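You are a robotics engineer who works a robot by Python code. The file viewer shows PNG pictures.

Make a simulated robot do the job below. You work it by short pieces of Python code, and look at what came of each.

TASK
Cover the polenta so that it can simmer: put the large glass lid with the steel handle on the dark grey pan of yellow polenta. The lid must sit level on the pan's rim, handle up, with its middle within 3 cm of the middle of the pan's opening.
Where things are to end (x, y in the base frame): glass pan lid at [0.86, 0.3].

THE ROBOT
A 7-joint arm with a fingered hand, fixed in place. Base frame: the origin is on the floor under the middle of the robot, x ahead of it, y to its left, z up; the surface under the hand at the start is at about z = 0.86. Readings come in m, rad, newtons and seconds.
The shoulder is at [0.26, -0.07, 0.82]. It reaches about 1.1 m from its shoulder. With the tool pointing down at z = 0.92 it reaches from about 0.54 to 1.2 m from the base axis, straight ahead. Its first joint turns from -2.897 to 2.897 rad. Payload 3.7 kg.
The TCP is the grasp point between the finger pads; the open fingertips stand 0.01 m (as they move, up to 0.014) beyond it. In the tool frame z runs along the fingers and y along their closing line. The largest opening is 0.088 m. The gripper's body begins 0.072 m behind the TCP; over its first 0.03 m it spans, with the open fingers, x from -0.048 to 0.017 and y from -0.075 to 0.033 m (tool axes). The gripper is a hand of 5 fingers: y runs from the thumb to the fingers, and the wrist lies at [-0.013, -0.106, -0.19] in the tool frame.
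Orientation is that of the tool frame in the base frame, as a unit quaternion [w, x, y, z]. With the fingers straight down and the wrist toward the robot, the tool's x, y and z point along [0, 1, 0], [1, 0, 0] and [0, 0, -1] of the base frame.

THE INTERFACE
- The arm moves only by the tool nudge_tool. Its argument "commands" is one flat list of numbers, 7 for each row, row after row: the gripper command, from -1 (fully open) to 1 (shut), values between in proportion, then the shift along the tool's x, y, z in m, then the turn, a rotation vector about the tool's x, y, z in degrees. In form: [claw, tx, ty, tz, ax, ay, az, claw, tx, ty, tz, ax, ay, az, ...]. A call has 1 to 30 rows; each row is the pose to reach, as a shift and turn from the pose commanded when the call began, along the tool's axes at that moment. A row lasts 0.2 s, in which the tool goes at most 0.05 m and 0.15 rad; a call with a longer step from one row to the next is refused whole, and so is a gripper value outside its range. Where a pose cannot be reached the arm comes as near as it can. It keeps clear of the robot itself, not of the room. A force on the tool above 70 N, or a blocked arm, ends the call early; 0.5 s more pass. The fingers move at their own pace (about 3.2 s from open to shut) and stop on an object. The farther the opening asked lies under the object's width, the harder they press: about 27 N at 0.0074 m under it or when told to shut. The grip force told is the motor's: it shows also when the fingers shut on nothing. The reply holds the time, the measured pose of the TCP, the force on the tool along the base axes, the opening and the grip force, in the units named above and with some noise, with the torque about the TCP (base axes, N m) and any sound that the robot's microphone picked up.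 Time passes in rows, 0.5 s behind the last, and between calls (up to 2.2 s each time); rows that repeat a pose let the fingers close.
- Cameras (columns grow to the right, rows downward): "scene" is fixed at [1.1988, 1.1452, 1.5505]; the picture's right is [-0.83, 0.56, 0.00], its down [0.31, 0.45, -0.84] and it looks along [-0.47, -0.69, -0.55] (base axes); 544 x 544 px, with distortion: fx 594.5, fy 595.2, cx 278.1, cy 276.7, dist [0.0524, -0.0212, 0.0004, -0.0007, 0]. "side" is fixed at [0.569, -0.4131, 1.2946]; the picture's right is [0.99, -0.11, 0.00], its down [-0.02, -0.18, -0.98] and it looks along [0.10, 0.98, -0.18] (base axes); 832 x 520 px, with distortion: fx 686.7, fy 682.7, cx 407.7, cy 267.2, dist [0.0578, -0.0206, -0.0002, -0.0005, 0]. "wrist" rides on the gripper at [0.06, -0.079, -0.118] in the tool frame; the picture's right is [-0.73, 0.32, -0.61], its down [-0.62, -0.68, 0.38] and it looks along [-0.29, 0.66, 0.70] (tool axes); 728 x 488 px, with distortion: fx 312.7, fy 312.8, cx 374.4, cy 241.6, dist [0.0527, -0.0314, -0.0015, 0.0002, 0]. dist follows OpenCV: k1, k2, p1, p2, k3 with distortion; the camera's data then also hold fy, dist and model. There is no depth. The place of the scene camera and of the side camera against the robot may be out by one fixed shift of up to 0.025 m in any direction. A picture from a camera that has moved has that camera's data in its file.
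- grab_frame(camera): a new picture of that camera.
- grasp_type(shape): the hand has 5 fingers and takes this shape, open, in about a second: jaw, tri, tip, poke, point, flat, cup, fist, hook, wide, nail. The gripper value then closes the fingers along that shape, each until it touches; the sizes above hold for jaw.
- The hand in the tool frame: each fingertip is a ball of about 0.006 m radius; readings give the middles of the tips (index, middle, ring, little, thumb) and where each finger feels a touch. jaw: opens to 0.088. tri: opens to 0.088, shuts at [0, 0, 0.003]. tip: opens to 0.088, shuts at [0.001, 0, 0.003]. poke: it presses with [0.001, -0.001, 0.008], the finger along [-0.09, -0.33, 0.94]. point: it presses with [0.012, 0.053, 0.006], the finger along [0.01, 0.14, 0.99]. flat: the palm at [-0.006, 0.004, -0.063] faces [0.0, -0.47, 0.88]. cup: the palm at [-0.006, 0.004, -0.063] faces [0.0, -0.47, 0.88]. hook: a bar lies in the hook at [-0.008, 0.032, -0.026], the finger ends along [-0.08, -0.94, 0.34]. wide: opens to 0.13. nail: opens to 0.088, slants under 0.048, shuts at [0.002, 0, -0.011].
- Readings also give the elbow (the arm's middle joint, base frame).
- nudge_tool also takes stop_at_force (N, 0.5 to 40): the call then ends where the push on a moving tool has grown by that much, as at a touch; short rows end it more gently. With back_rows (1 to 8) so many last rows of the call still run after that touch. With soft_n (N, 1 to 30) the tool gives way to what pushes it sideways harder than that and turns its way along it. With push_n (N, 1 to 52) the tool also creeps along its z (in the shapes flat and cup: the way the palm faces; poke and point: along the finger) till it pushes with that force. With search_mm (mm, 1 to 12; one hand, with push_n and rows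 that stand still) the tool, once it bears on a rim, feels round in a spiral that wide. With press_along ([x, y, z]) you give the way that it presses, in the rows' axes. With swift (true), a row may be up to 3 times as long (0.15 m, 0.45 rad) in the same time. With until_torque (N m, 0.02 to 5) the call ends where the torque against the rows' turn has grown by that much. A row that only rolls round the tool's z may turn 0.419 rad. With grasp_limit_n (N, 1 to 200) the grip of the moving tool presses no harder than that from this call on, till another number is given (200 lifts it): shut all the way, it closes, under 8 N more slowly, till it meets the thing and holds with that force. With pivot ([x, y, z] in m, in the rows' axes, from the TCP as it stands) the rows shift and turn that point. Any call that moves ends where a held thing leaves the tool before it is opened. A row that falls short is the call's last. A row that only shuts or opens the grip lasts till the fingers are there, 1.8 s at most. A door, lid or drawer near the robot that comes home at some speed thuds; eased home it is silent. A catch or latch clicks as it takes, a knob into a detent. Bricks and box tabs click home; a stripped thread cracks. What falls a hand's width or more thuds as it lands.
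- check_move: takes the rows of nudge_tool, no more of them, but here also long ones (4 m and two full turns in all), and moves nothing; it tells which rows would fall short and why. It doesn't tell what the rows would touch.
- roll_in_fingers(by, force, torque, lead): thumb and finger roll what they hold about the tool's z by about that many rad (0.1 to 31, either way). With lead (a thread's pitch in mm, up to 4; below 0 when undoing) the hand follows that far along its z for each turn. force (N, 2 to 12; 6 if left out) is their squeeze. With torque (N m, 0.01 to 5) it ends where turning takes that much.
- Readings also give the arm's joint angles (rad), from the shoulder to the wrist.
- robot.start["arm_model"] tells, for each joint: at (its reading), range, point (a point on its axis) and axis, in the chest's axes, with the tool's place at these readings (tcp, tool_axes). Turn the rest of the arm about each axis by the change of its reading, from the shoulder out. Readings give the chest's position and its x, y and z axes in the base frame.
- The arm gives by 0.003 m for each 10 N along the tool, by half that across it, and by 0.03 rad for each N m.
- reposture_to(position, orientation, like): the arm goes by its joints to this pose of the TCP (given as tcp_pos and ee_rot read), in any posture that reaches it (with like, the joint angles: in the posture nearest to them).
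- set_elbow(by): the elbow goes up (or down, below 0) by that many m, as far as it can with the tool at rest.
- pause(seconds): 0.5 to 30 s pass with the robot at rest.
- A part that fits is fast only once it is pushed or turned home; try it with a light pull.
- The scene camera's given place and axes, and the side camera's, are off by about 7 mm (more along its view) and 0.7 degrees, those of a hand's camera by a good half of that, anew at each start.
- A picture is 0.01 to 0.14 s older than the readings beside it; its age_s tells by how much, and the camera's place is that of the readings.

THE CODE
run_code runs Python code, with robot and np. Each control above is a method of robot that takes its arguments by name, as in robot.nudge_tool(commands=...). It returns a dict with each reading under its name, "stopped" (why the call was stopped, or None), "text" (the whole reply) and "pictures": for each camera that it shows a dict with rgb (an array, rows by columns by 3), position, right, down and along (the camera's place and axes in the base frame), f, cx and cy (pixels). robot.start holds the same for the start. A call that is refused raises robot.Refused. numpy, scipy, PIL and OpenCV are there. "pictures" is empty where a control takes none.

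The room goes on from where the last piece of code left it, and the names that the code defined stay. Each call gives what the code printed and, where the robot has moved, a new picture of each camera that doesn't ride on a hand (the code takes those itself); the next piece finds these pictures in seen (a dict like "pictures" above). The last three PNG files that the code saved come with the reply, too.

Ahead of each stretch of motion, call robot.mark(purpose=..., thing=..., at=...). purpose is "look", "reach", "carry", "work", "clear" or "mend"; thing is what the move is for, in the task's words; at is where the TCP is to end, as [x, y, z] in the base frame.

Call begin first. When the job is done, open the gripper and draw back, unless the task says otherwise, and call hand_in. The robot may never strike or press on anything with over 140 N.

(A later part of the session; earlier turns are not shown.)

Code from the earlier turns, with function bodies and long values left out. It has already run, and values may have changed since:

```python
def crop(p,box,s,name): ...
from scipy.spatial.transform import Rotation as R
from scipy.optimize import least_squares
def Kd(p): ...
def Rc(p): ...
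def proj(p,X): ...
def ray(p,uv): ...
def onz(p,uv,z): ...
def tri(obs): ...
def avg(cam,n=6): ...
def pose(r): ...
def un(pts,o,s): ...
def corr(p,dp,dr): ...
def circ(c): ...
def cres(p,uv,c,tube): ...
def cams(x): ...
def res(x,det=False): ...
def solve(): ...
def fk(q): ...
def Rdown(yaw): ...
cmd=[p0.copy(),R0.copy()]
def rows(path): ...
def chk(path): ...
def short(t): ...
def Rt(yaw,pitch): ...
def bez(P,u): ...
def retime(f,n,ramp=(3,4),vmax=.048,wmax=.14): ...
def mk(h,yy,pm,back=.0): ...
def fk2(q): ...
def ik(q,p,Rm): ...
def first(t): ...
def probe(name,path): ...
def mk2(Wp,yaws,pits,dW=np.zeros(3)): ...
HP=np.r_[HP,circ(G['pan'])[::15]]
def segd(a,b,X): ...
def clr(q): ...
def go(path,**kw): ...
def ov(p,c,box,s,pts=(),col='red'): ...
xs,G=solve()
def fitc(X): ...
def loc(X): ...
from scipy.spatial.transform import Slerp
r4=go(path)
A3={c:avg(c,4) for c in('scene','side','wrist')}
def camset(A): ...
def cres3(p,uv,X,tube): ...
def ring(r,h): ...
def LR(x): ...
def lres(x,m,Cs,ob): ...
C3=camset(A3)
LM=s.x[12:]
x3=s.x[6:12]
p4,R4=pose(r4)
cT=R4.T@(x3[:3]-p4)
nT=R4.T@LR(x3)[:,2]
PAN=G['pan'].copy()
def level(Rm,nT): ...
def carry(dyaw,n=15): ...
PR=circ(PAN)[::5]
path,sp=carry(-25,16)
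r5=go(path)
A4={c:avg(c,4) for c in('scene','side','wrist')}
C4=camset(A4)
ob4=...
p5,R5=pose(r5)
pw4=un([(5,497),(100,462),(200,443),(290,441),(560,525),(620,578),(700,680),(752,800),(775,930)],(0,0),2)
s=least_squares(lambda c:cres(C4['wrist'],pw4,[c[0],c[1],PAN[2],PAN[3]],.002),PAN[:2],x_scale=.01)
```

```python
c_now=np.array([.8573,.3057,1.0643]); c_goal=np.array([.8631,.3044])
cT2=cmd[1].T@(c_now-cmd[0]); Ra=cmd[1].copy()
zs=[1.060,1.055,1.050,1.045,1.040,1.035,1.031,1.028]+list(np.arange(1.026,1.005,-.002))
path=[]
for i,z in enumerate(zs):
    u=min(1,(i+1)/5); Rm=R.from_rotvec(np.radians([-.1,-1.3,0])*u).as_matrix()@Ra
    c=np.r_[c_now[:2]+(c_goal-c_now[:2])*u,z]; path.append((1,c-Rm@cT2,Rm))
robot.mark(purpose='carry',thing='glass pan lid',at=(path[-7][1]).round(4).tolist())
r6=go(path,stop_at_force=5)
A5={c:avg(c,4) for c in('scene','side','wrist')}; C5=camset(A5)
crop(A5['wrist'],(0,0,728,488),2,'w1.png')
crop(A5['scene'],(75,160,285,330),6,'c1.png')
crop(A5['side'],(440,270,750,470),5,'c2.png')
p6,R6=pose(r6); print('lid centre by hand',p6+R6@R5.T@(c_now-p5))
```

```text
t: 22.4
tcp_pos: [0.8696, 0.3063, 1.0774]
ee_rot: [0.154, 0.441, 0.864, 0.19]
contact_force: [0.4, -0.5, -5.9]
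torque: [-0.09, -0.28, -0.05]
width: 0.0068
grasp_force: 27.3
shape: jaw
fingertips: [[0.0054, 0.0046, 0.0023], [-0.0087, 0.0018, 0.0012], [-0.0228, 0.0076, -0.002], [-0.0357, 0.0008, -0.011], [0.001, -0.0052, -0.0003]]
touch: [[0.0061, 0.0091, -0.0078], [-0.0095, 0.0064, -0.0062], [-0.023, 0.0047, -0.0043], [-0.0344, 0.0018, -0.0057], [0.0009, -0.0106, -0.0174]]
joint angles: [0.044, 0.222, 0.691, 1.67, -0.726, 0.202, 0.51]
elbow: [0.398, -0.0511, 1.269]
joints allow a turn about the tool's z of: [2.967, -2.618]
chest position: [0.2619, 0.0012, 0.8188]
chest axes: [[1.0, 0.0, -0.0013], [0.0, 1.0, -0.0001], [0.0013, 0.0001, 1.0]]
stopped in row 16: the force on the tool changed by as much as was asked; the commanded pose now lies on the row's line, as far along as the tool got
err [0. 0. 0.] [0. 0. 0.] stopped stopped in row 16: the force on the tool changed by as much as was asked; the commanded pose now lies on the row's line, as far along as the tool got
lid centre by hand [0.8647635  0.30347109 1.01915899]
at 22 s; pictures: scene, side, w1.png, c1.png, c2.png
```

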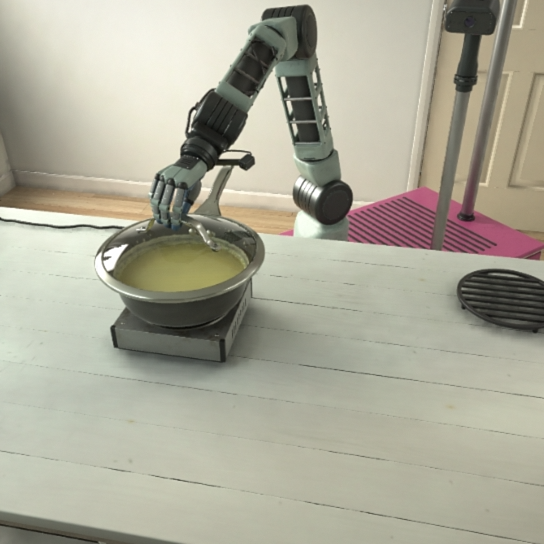

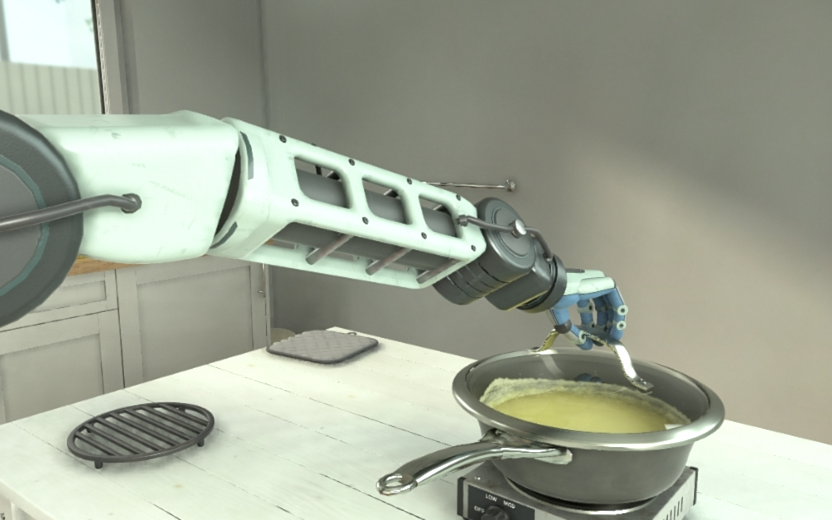

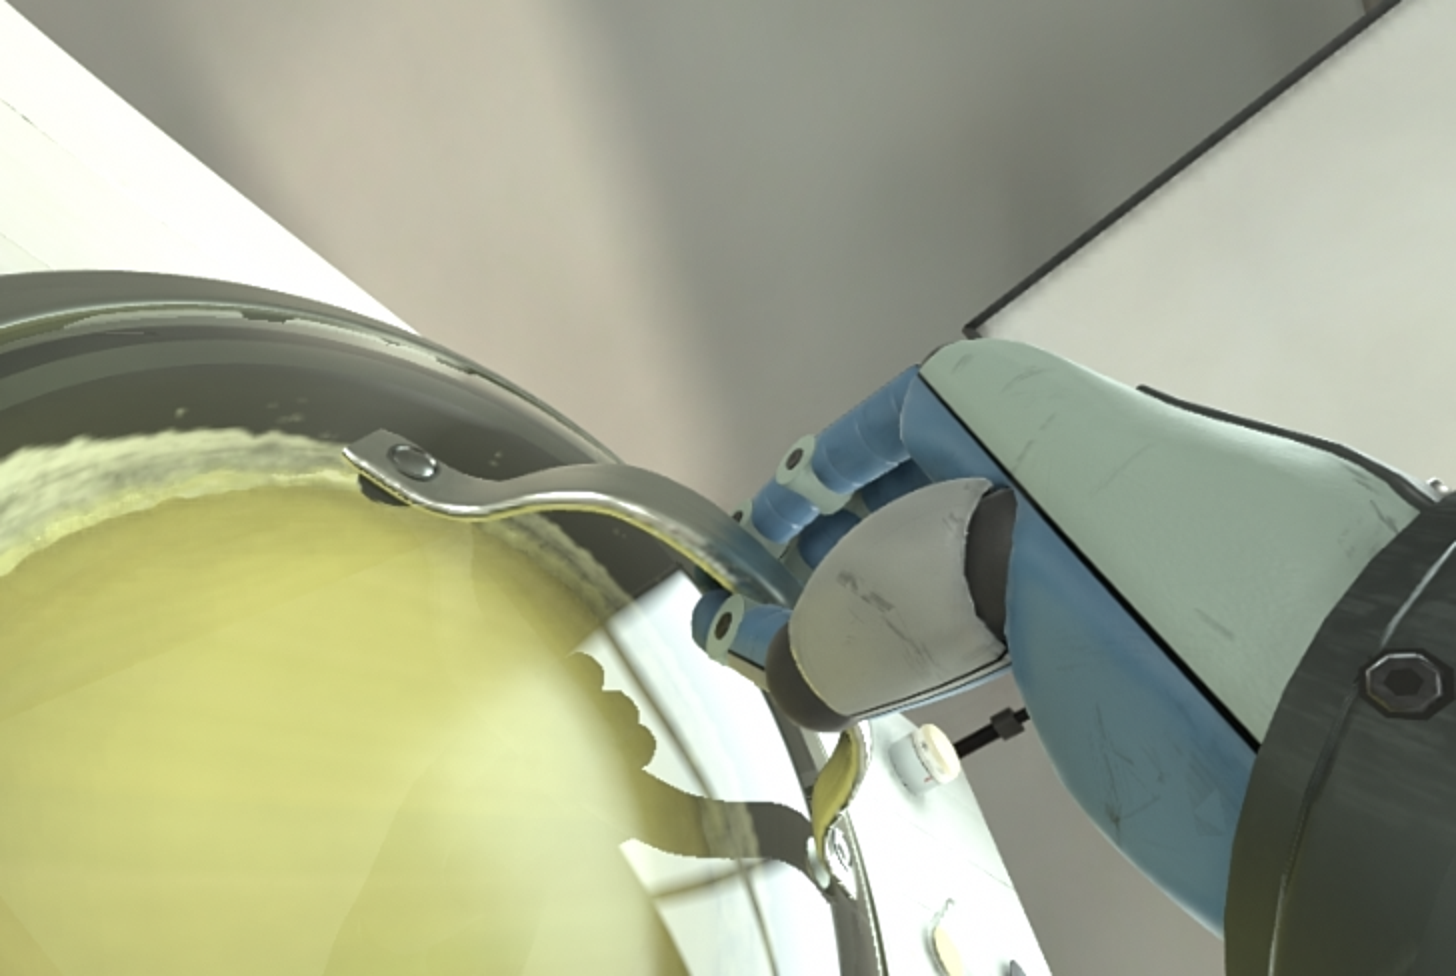

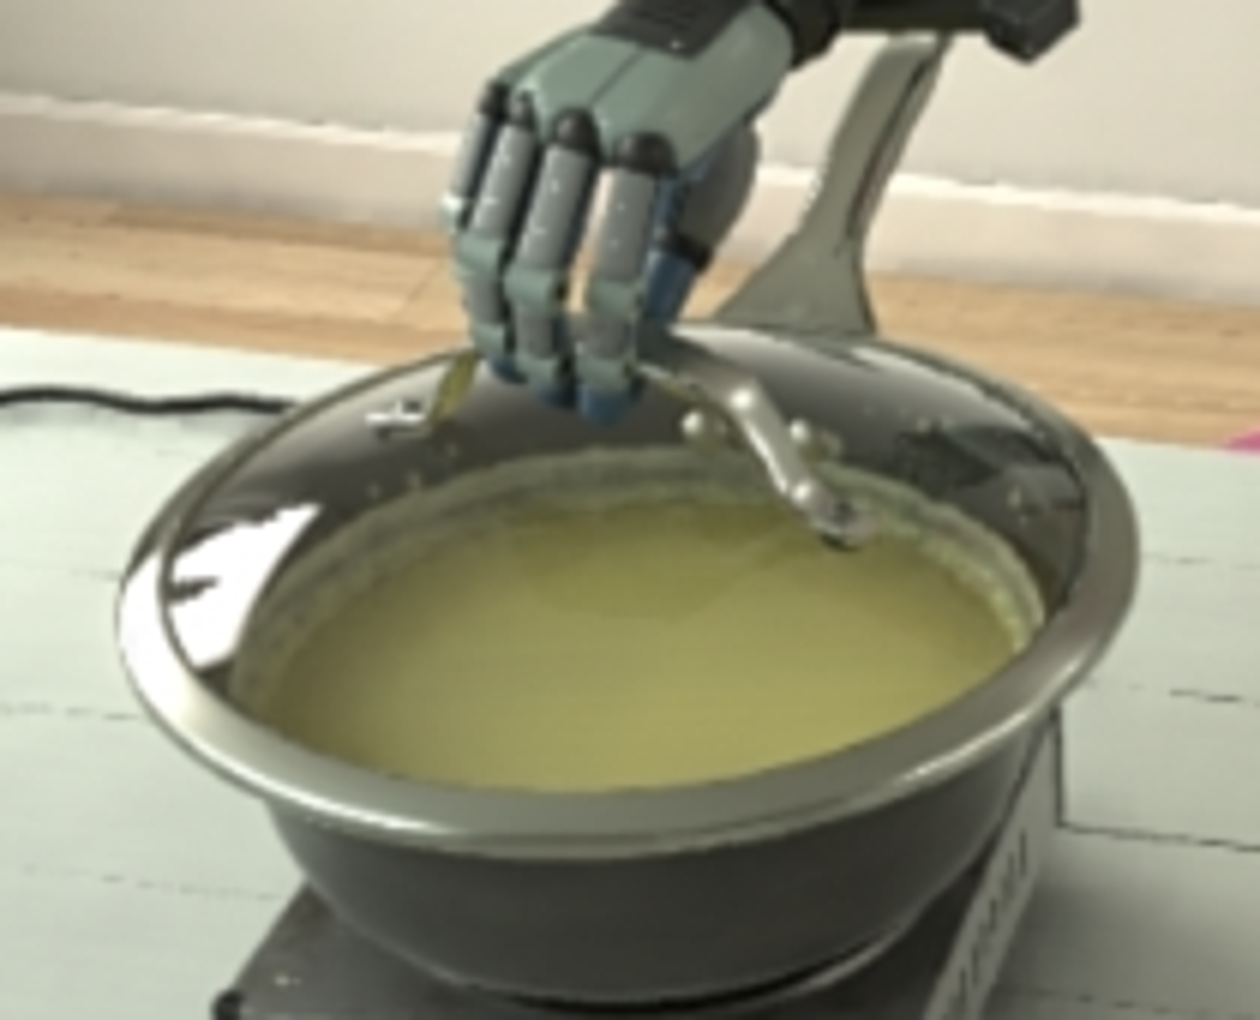

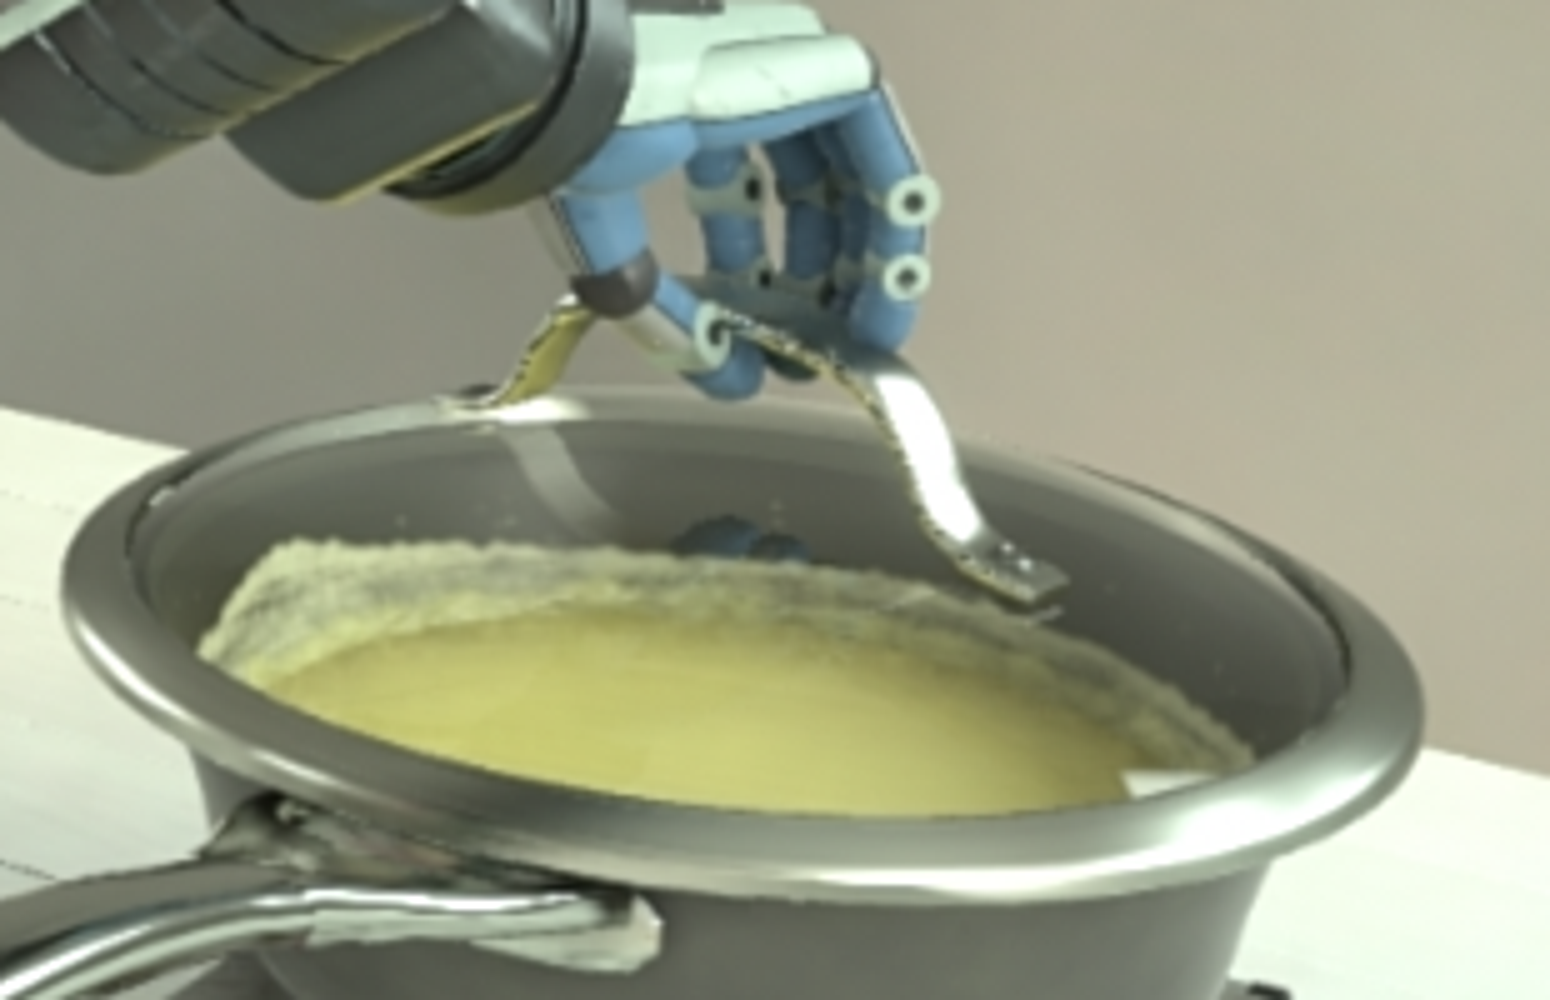

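```python
ob5={('out','scene'):un([(114,625),(140,550),(210,465),(310,397),(430,348),(860,337),(970,368),(1070,430),(1125,495),(1140,555),(1110,640),(1020,730),(880,800),(730,843),(560,858),(400,845),(265,798),(160,720)],(75,160),6),
 ('out','side'):un([(60,590),(85,525),(170,463),(300,420),(1100,470),(1230,525),(1350,595),(1410,660),(1425,715),(1395,785),(1290,850),(1150,890),(970,906),(780,897),(560,865),(380,817),(200,750),(100,675)],(440,270),5),
 ('A','scene'):un([(840,510)],(75,160),6)[0],('B','scene'):un([(403,410)],(75,160),6)[0],
 ('A','side'):un([(478,393)],(440,270),5)[0],('B','side'):un([(1015,563)],(440,270),5)[0]}
s=least_squares(lambda x:lres(x,LM,C5,ob5),[.862,.304,1.02,0,0,-1.0],x_scale=.01,loss='soft_l1'); x5=s.x
print(s.x[:3].round(4),np.degrees(s.x[3:]).round(2),np.sqrt((s.fun**2).mean()).round(2),PAN)
for t in([0,-.025,.003],[0,-.031,.003],[0,-.0375,.002],[0,-.05,.001]): print(t,(p6+R6@t).round(4))
```

```text
[0.8615 0.3025 1.0191] [  0.     0.35 -57.48] 0.75 [0.86263458 0.30413791 1.01861057 0.12910359]
[0, -0.025, 0.003] [0.8533 0.2934 1.0632]
[0, -0.031, 0.003] [0.8491 0.2902 1.0604]
[0, -0.0375, 0.002] [0.8441 0.2865 1.0582]
[0, -0.05, 0.001] [0.8349 0.2795 1.0533]
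at 22 s; pictures: none, as the robot has not moved
```

```python
a=cmd[0].copy(); Ra=cmd[1].copy(); m=a-Ra[:,2]*.10; b=m+[-.01,-.008,.10]
path=[(.2,a,Ra)]+[(g,bez([a,m,b],u),Ra) for g,u in zip((.1,-.1,-.4,-.7,-1,-1,-1,-1,-1),(.03,.1,.2,.35,.53,.7,.85,.95,1))]
print(chk(path))
robot.mark(purpose='clear',thing='glass pan lid',at=b.round(4).tolist())
r7=go(path)
A6={c:avg(c,4) for c in('scene','side','wrist')}; C6=camset(A6)
crop(A6['wrist'],(0,0,728,488),2,'w1.png')
crop(A6['scene'],(75,160,285,330),6,'c1.png')
crop(A6['side'],(440,270,750,470),5,'c2.png')
```

```text
every row is in reach
t: 25.8
tcp_pos: [0.8173, 0.2795, 1.2687]
ee_rot: [0.152, 0.442, 0.864, 0.188]
contact_force: [0.5, 0.3, 0.3]
torque: [-0.01, 0.0, 0.01]
width: 0.0823
grasp_force: 0.1
shape: jaw
fingertips: [[0.0051, 0.0483, 0.0028], [-0.0085, 0.0483, 0.0031], [-0.0229, 0.0506, 0.0009], [-0.0356, 0.0458, -0.0155], [0.0, -0.0502, 0.0016]]
joint angles: [0.367, 0.122, 1.04, 1.346, -0.26, 0.613, 0.061]
elbow: [0.3473, -0.063, 1.2808]
joints allow a turn about the tool's z of: [1.92, -1.745]
chest position: [0.2617, 0.0011, 0.8189]
chest axes: [[1.0, 0.0, -0.001], [0.0, 1.0, 0.0], [0.001, 0.0, 1.0]]
err [0.001  0.0004 0.0033] [-0.08  0.32 -0.09] stopped None
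at 26 s; pictures: scene, side, w1.png, c1.png, c2.png
```

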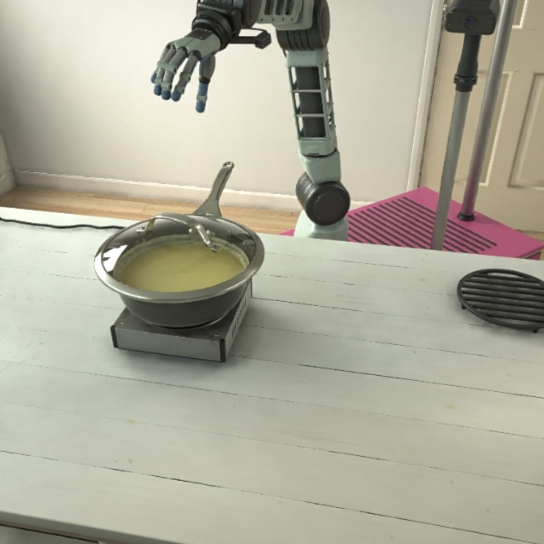

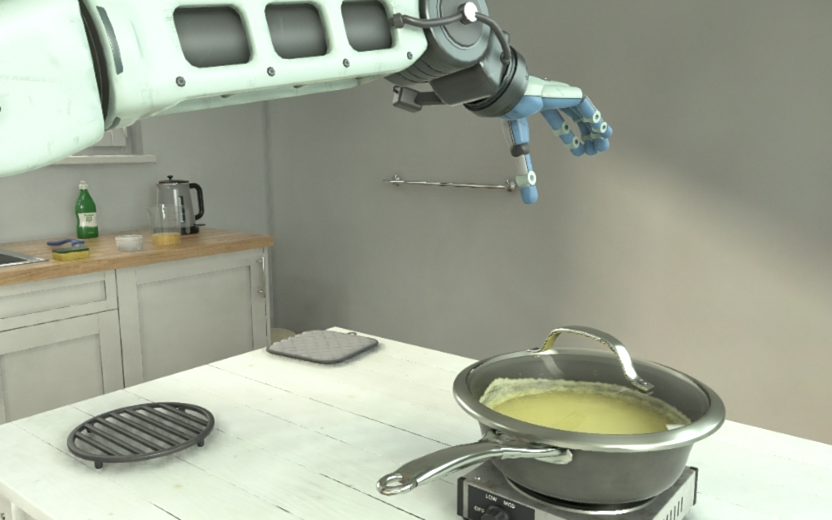

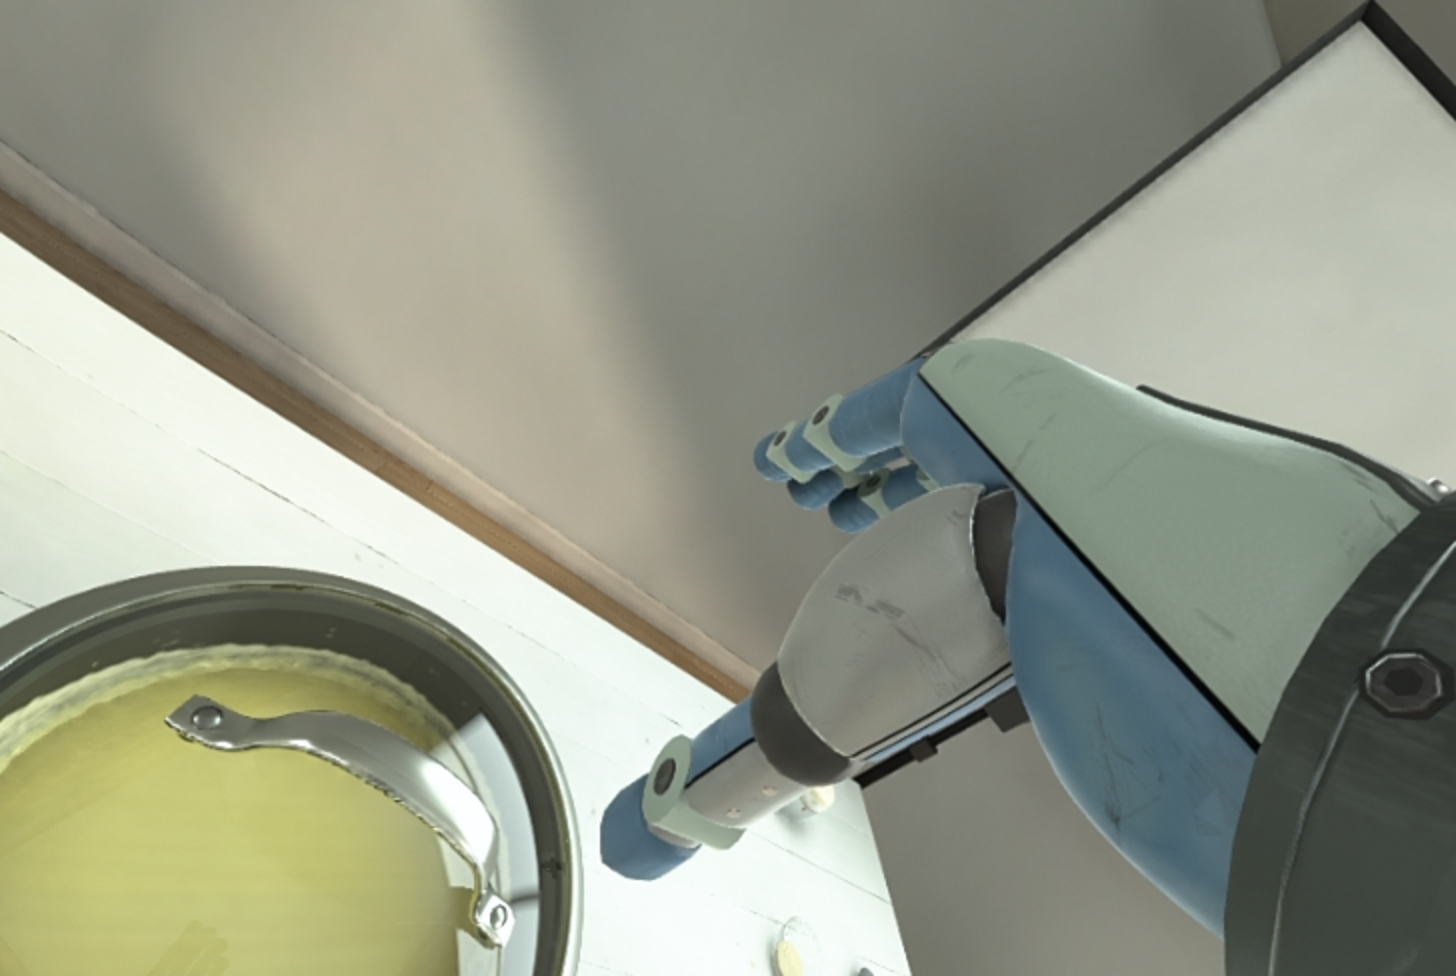

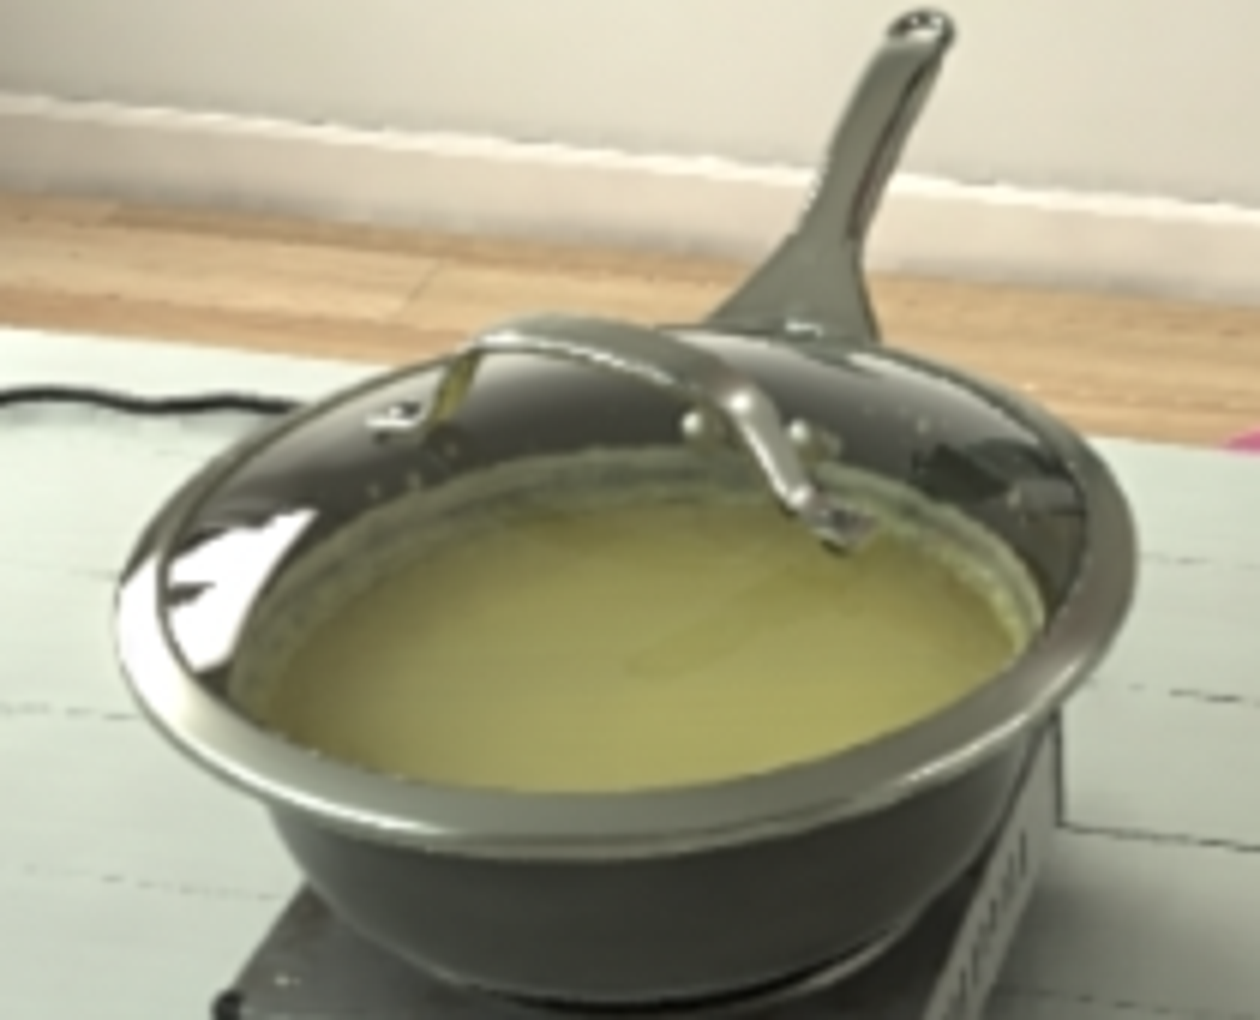

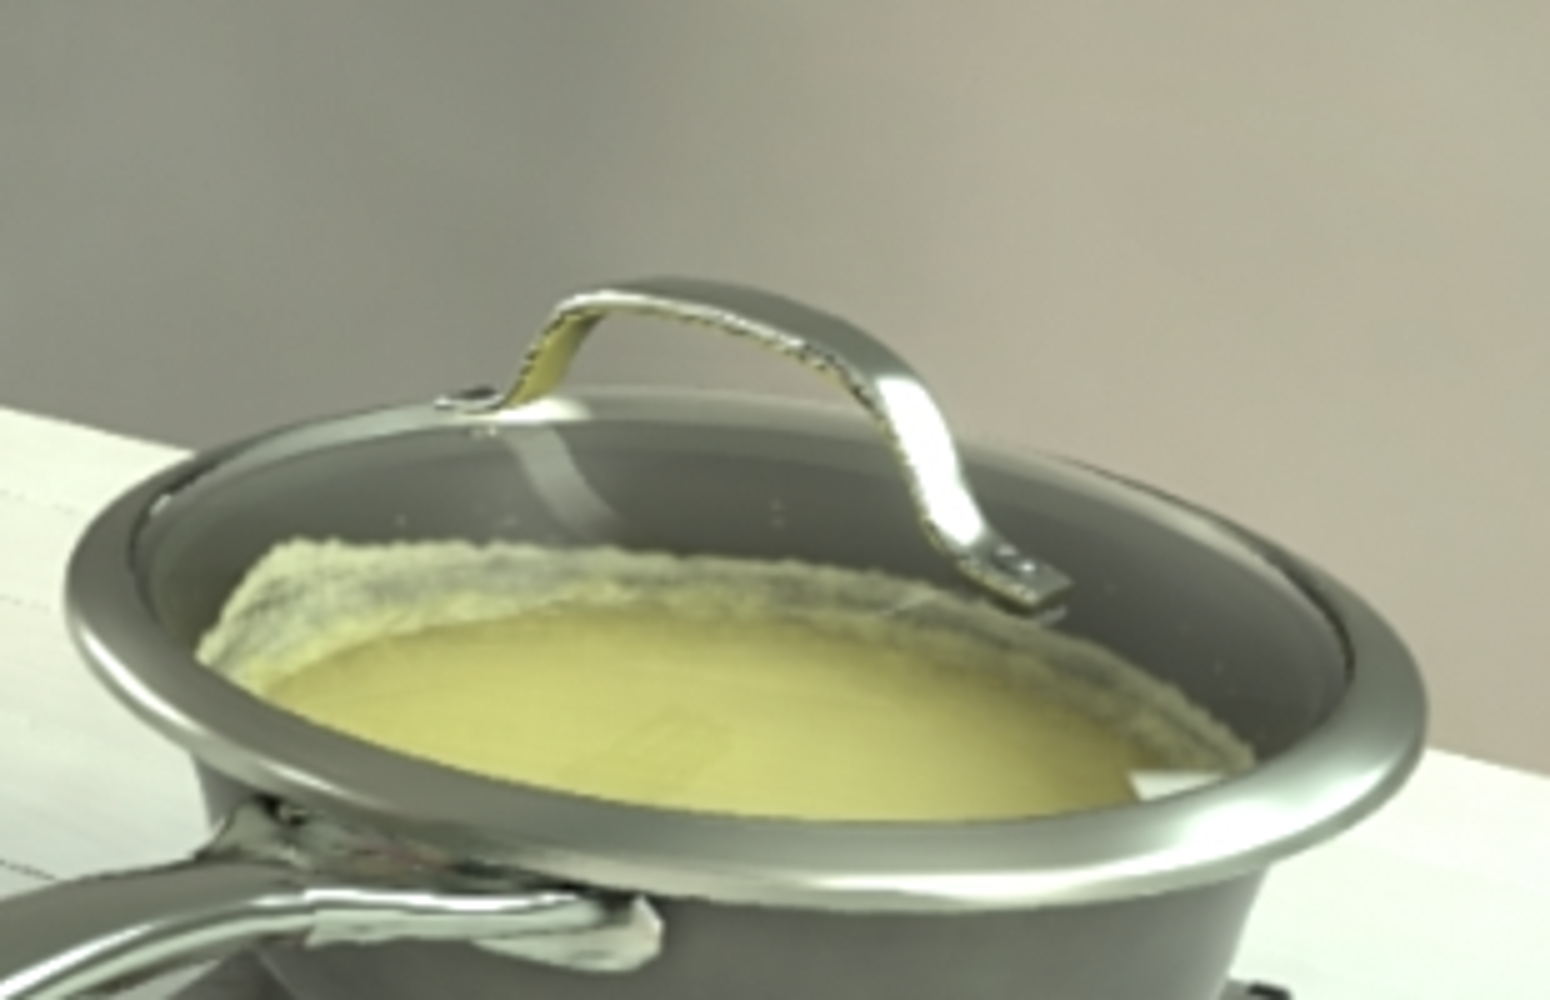

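Request:
hand_in()

```text
Handed in.
```

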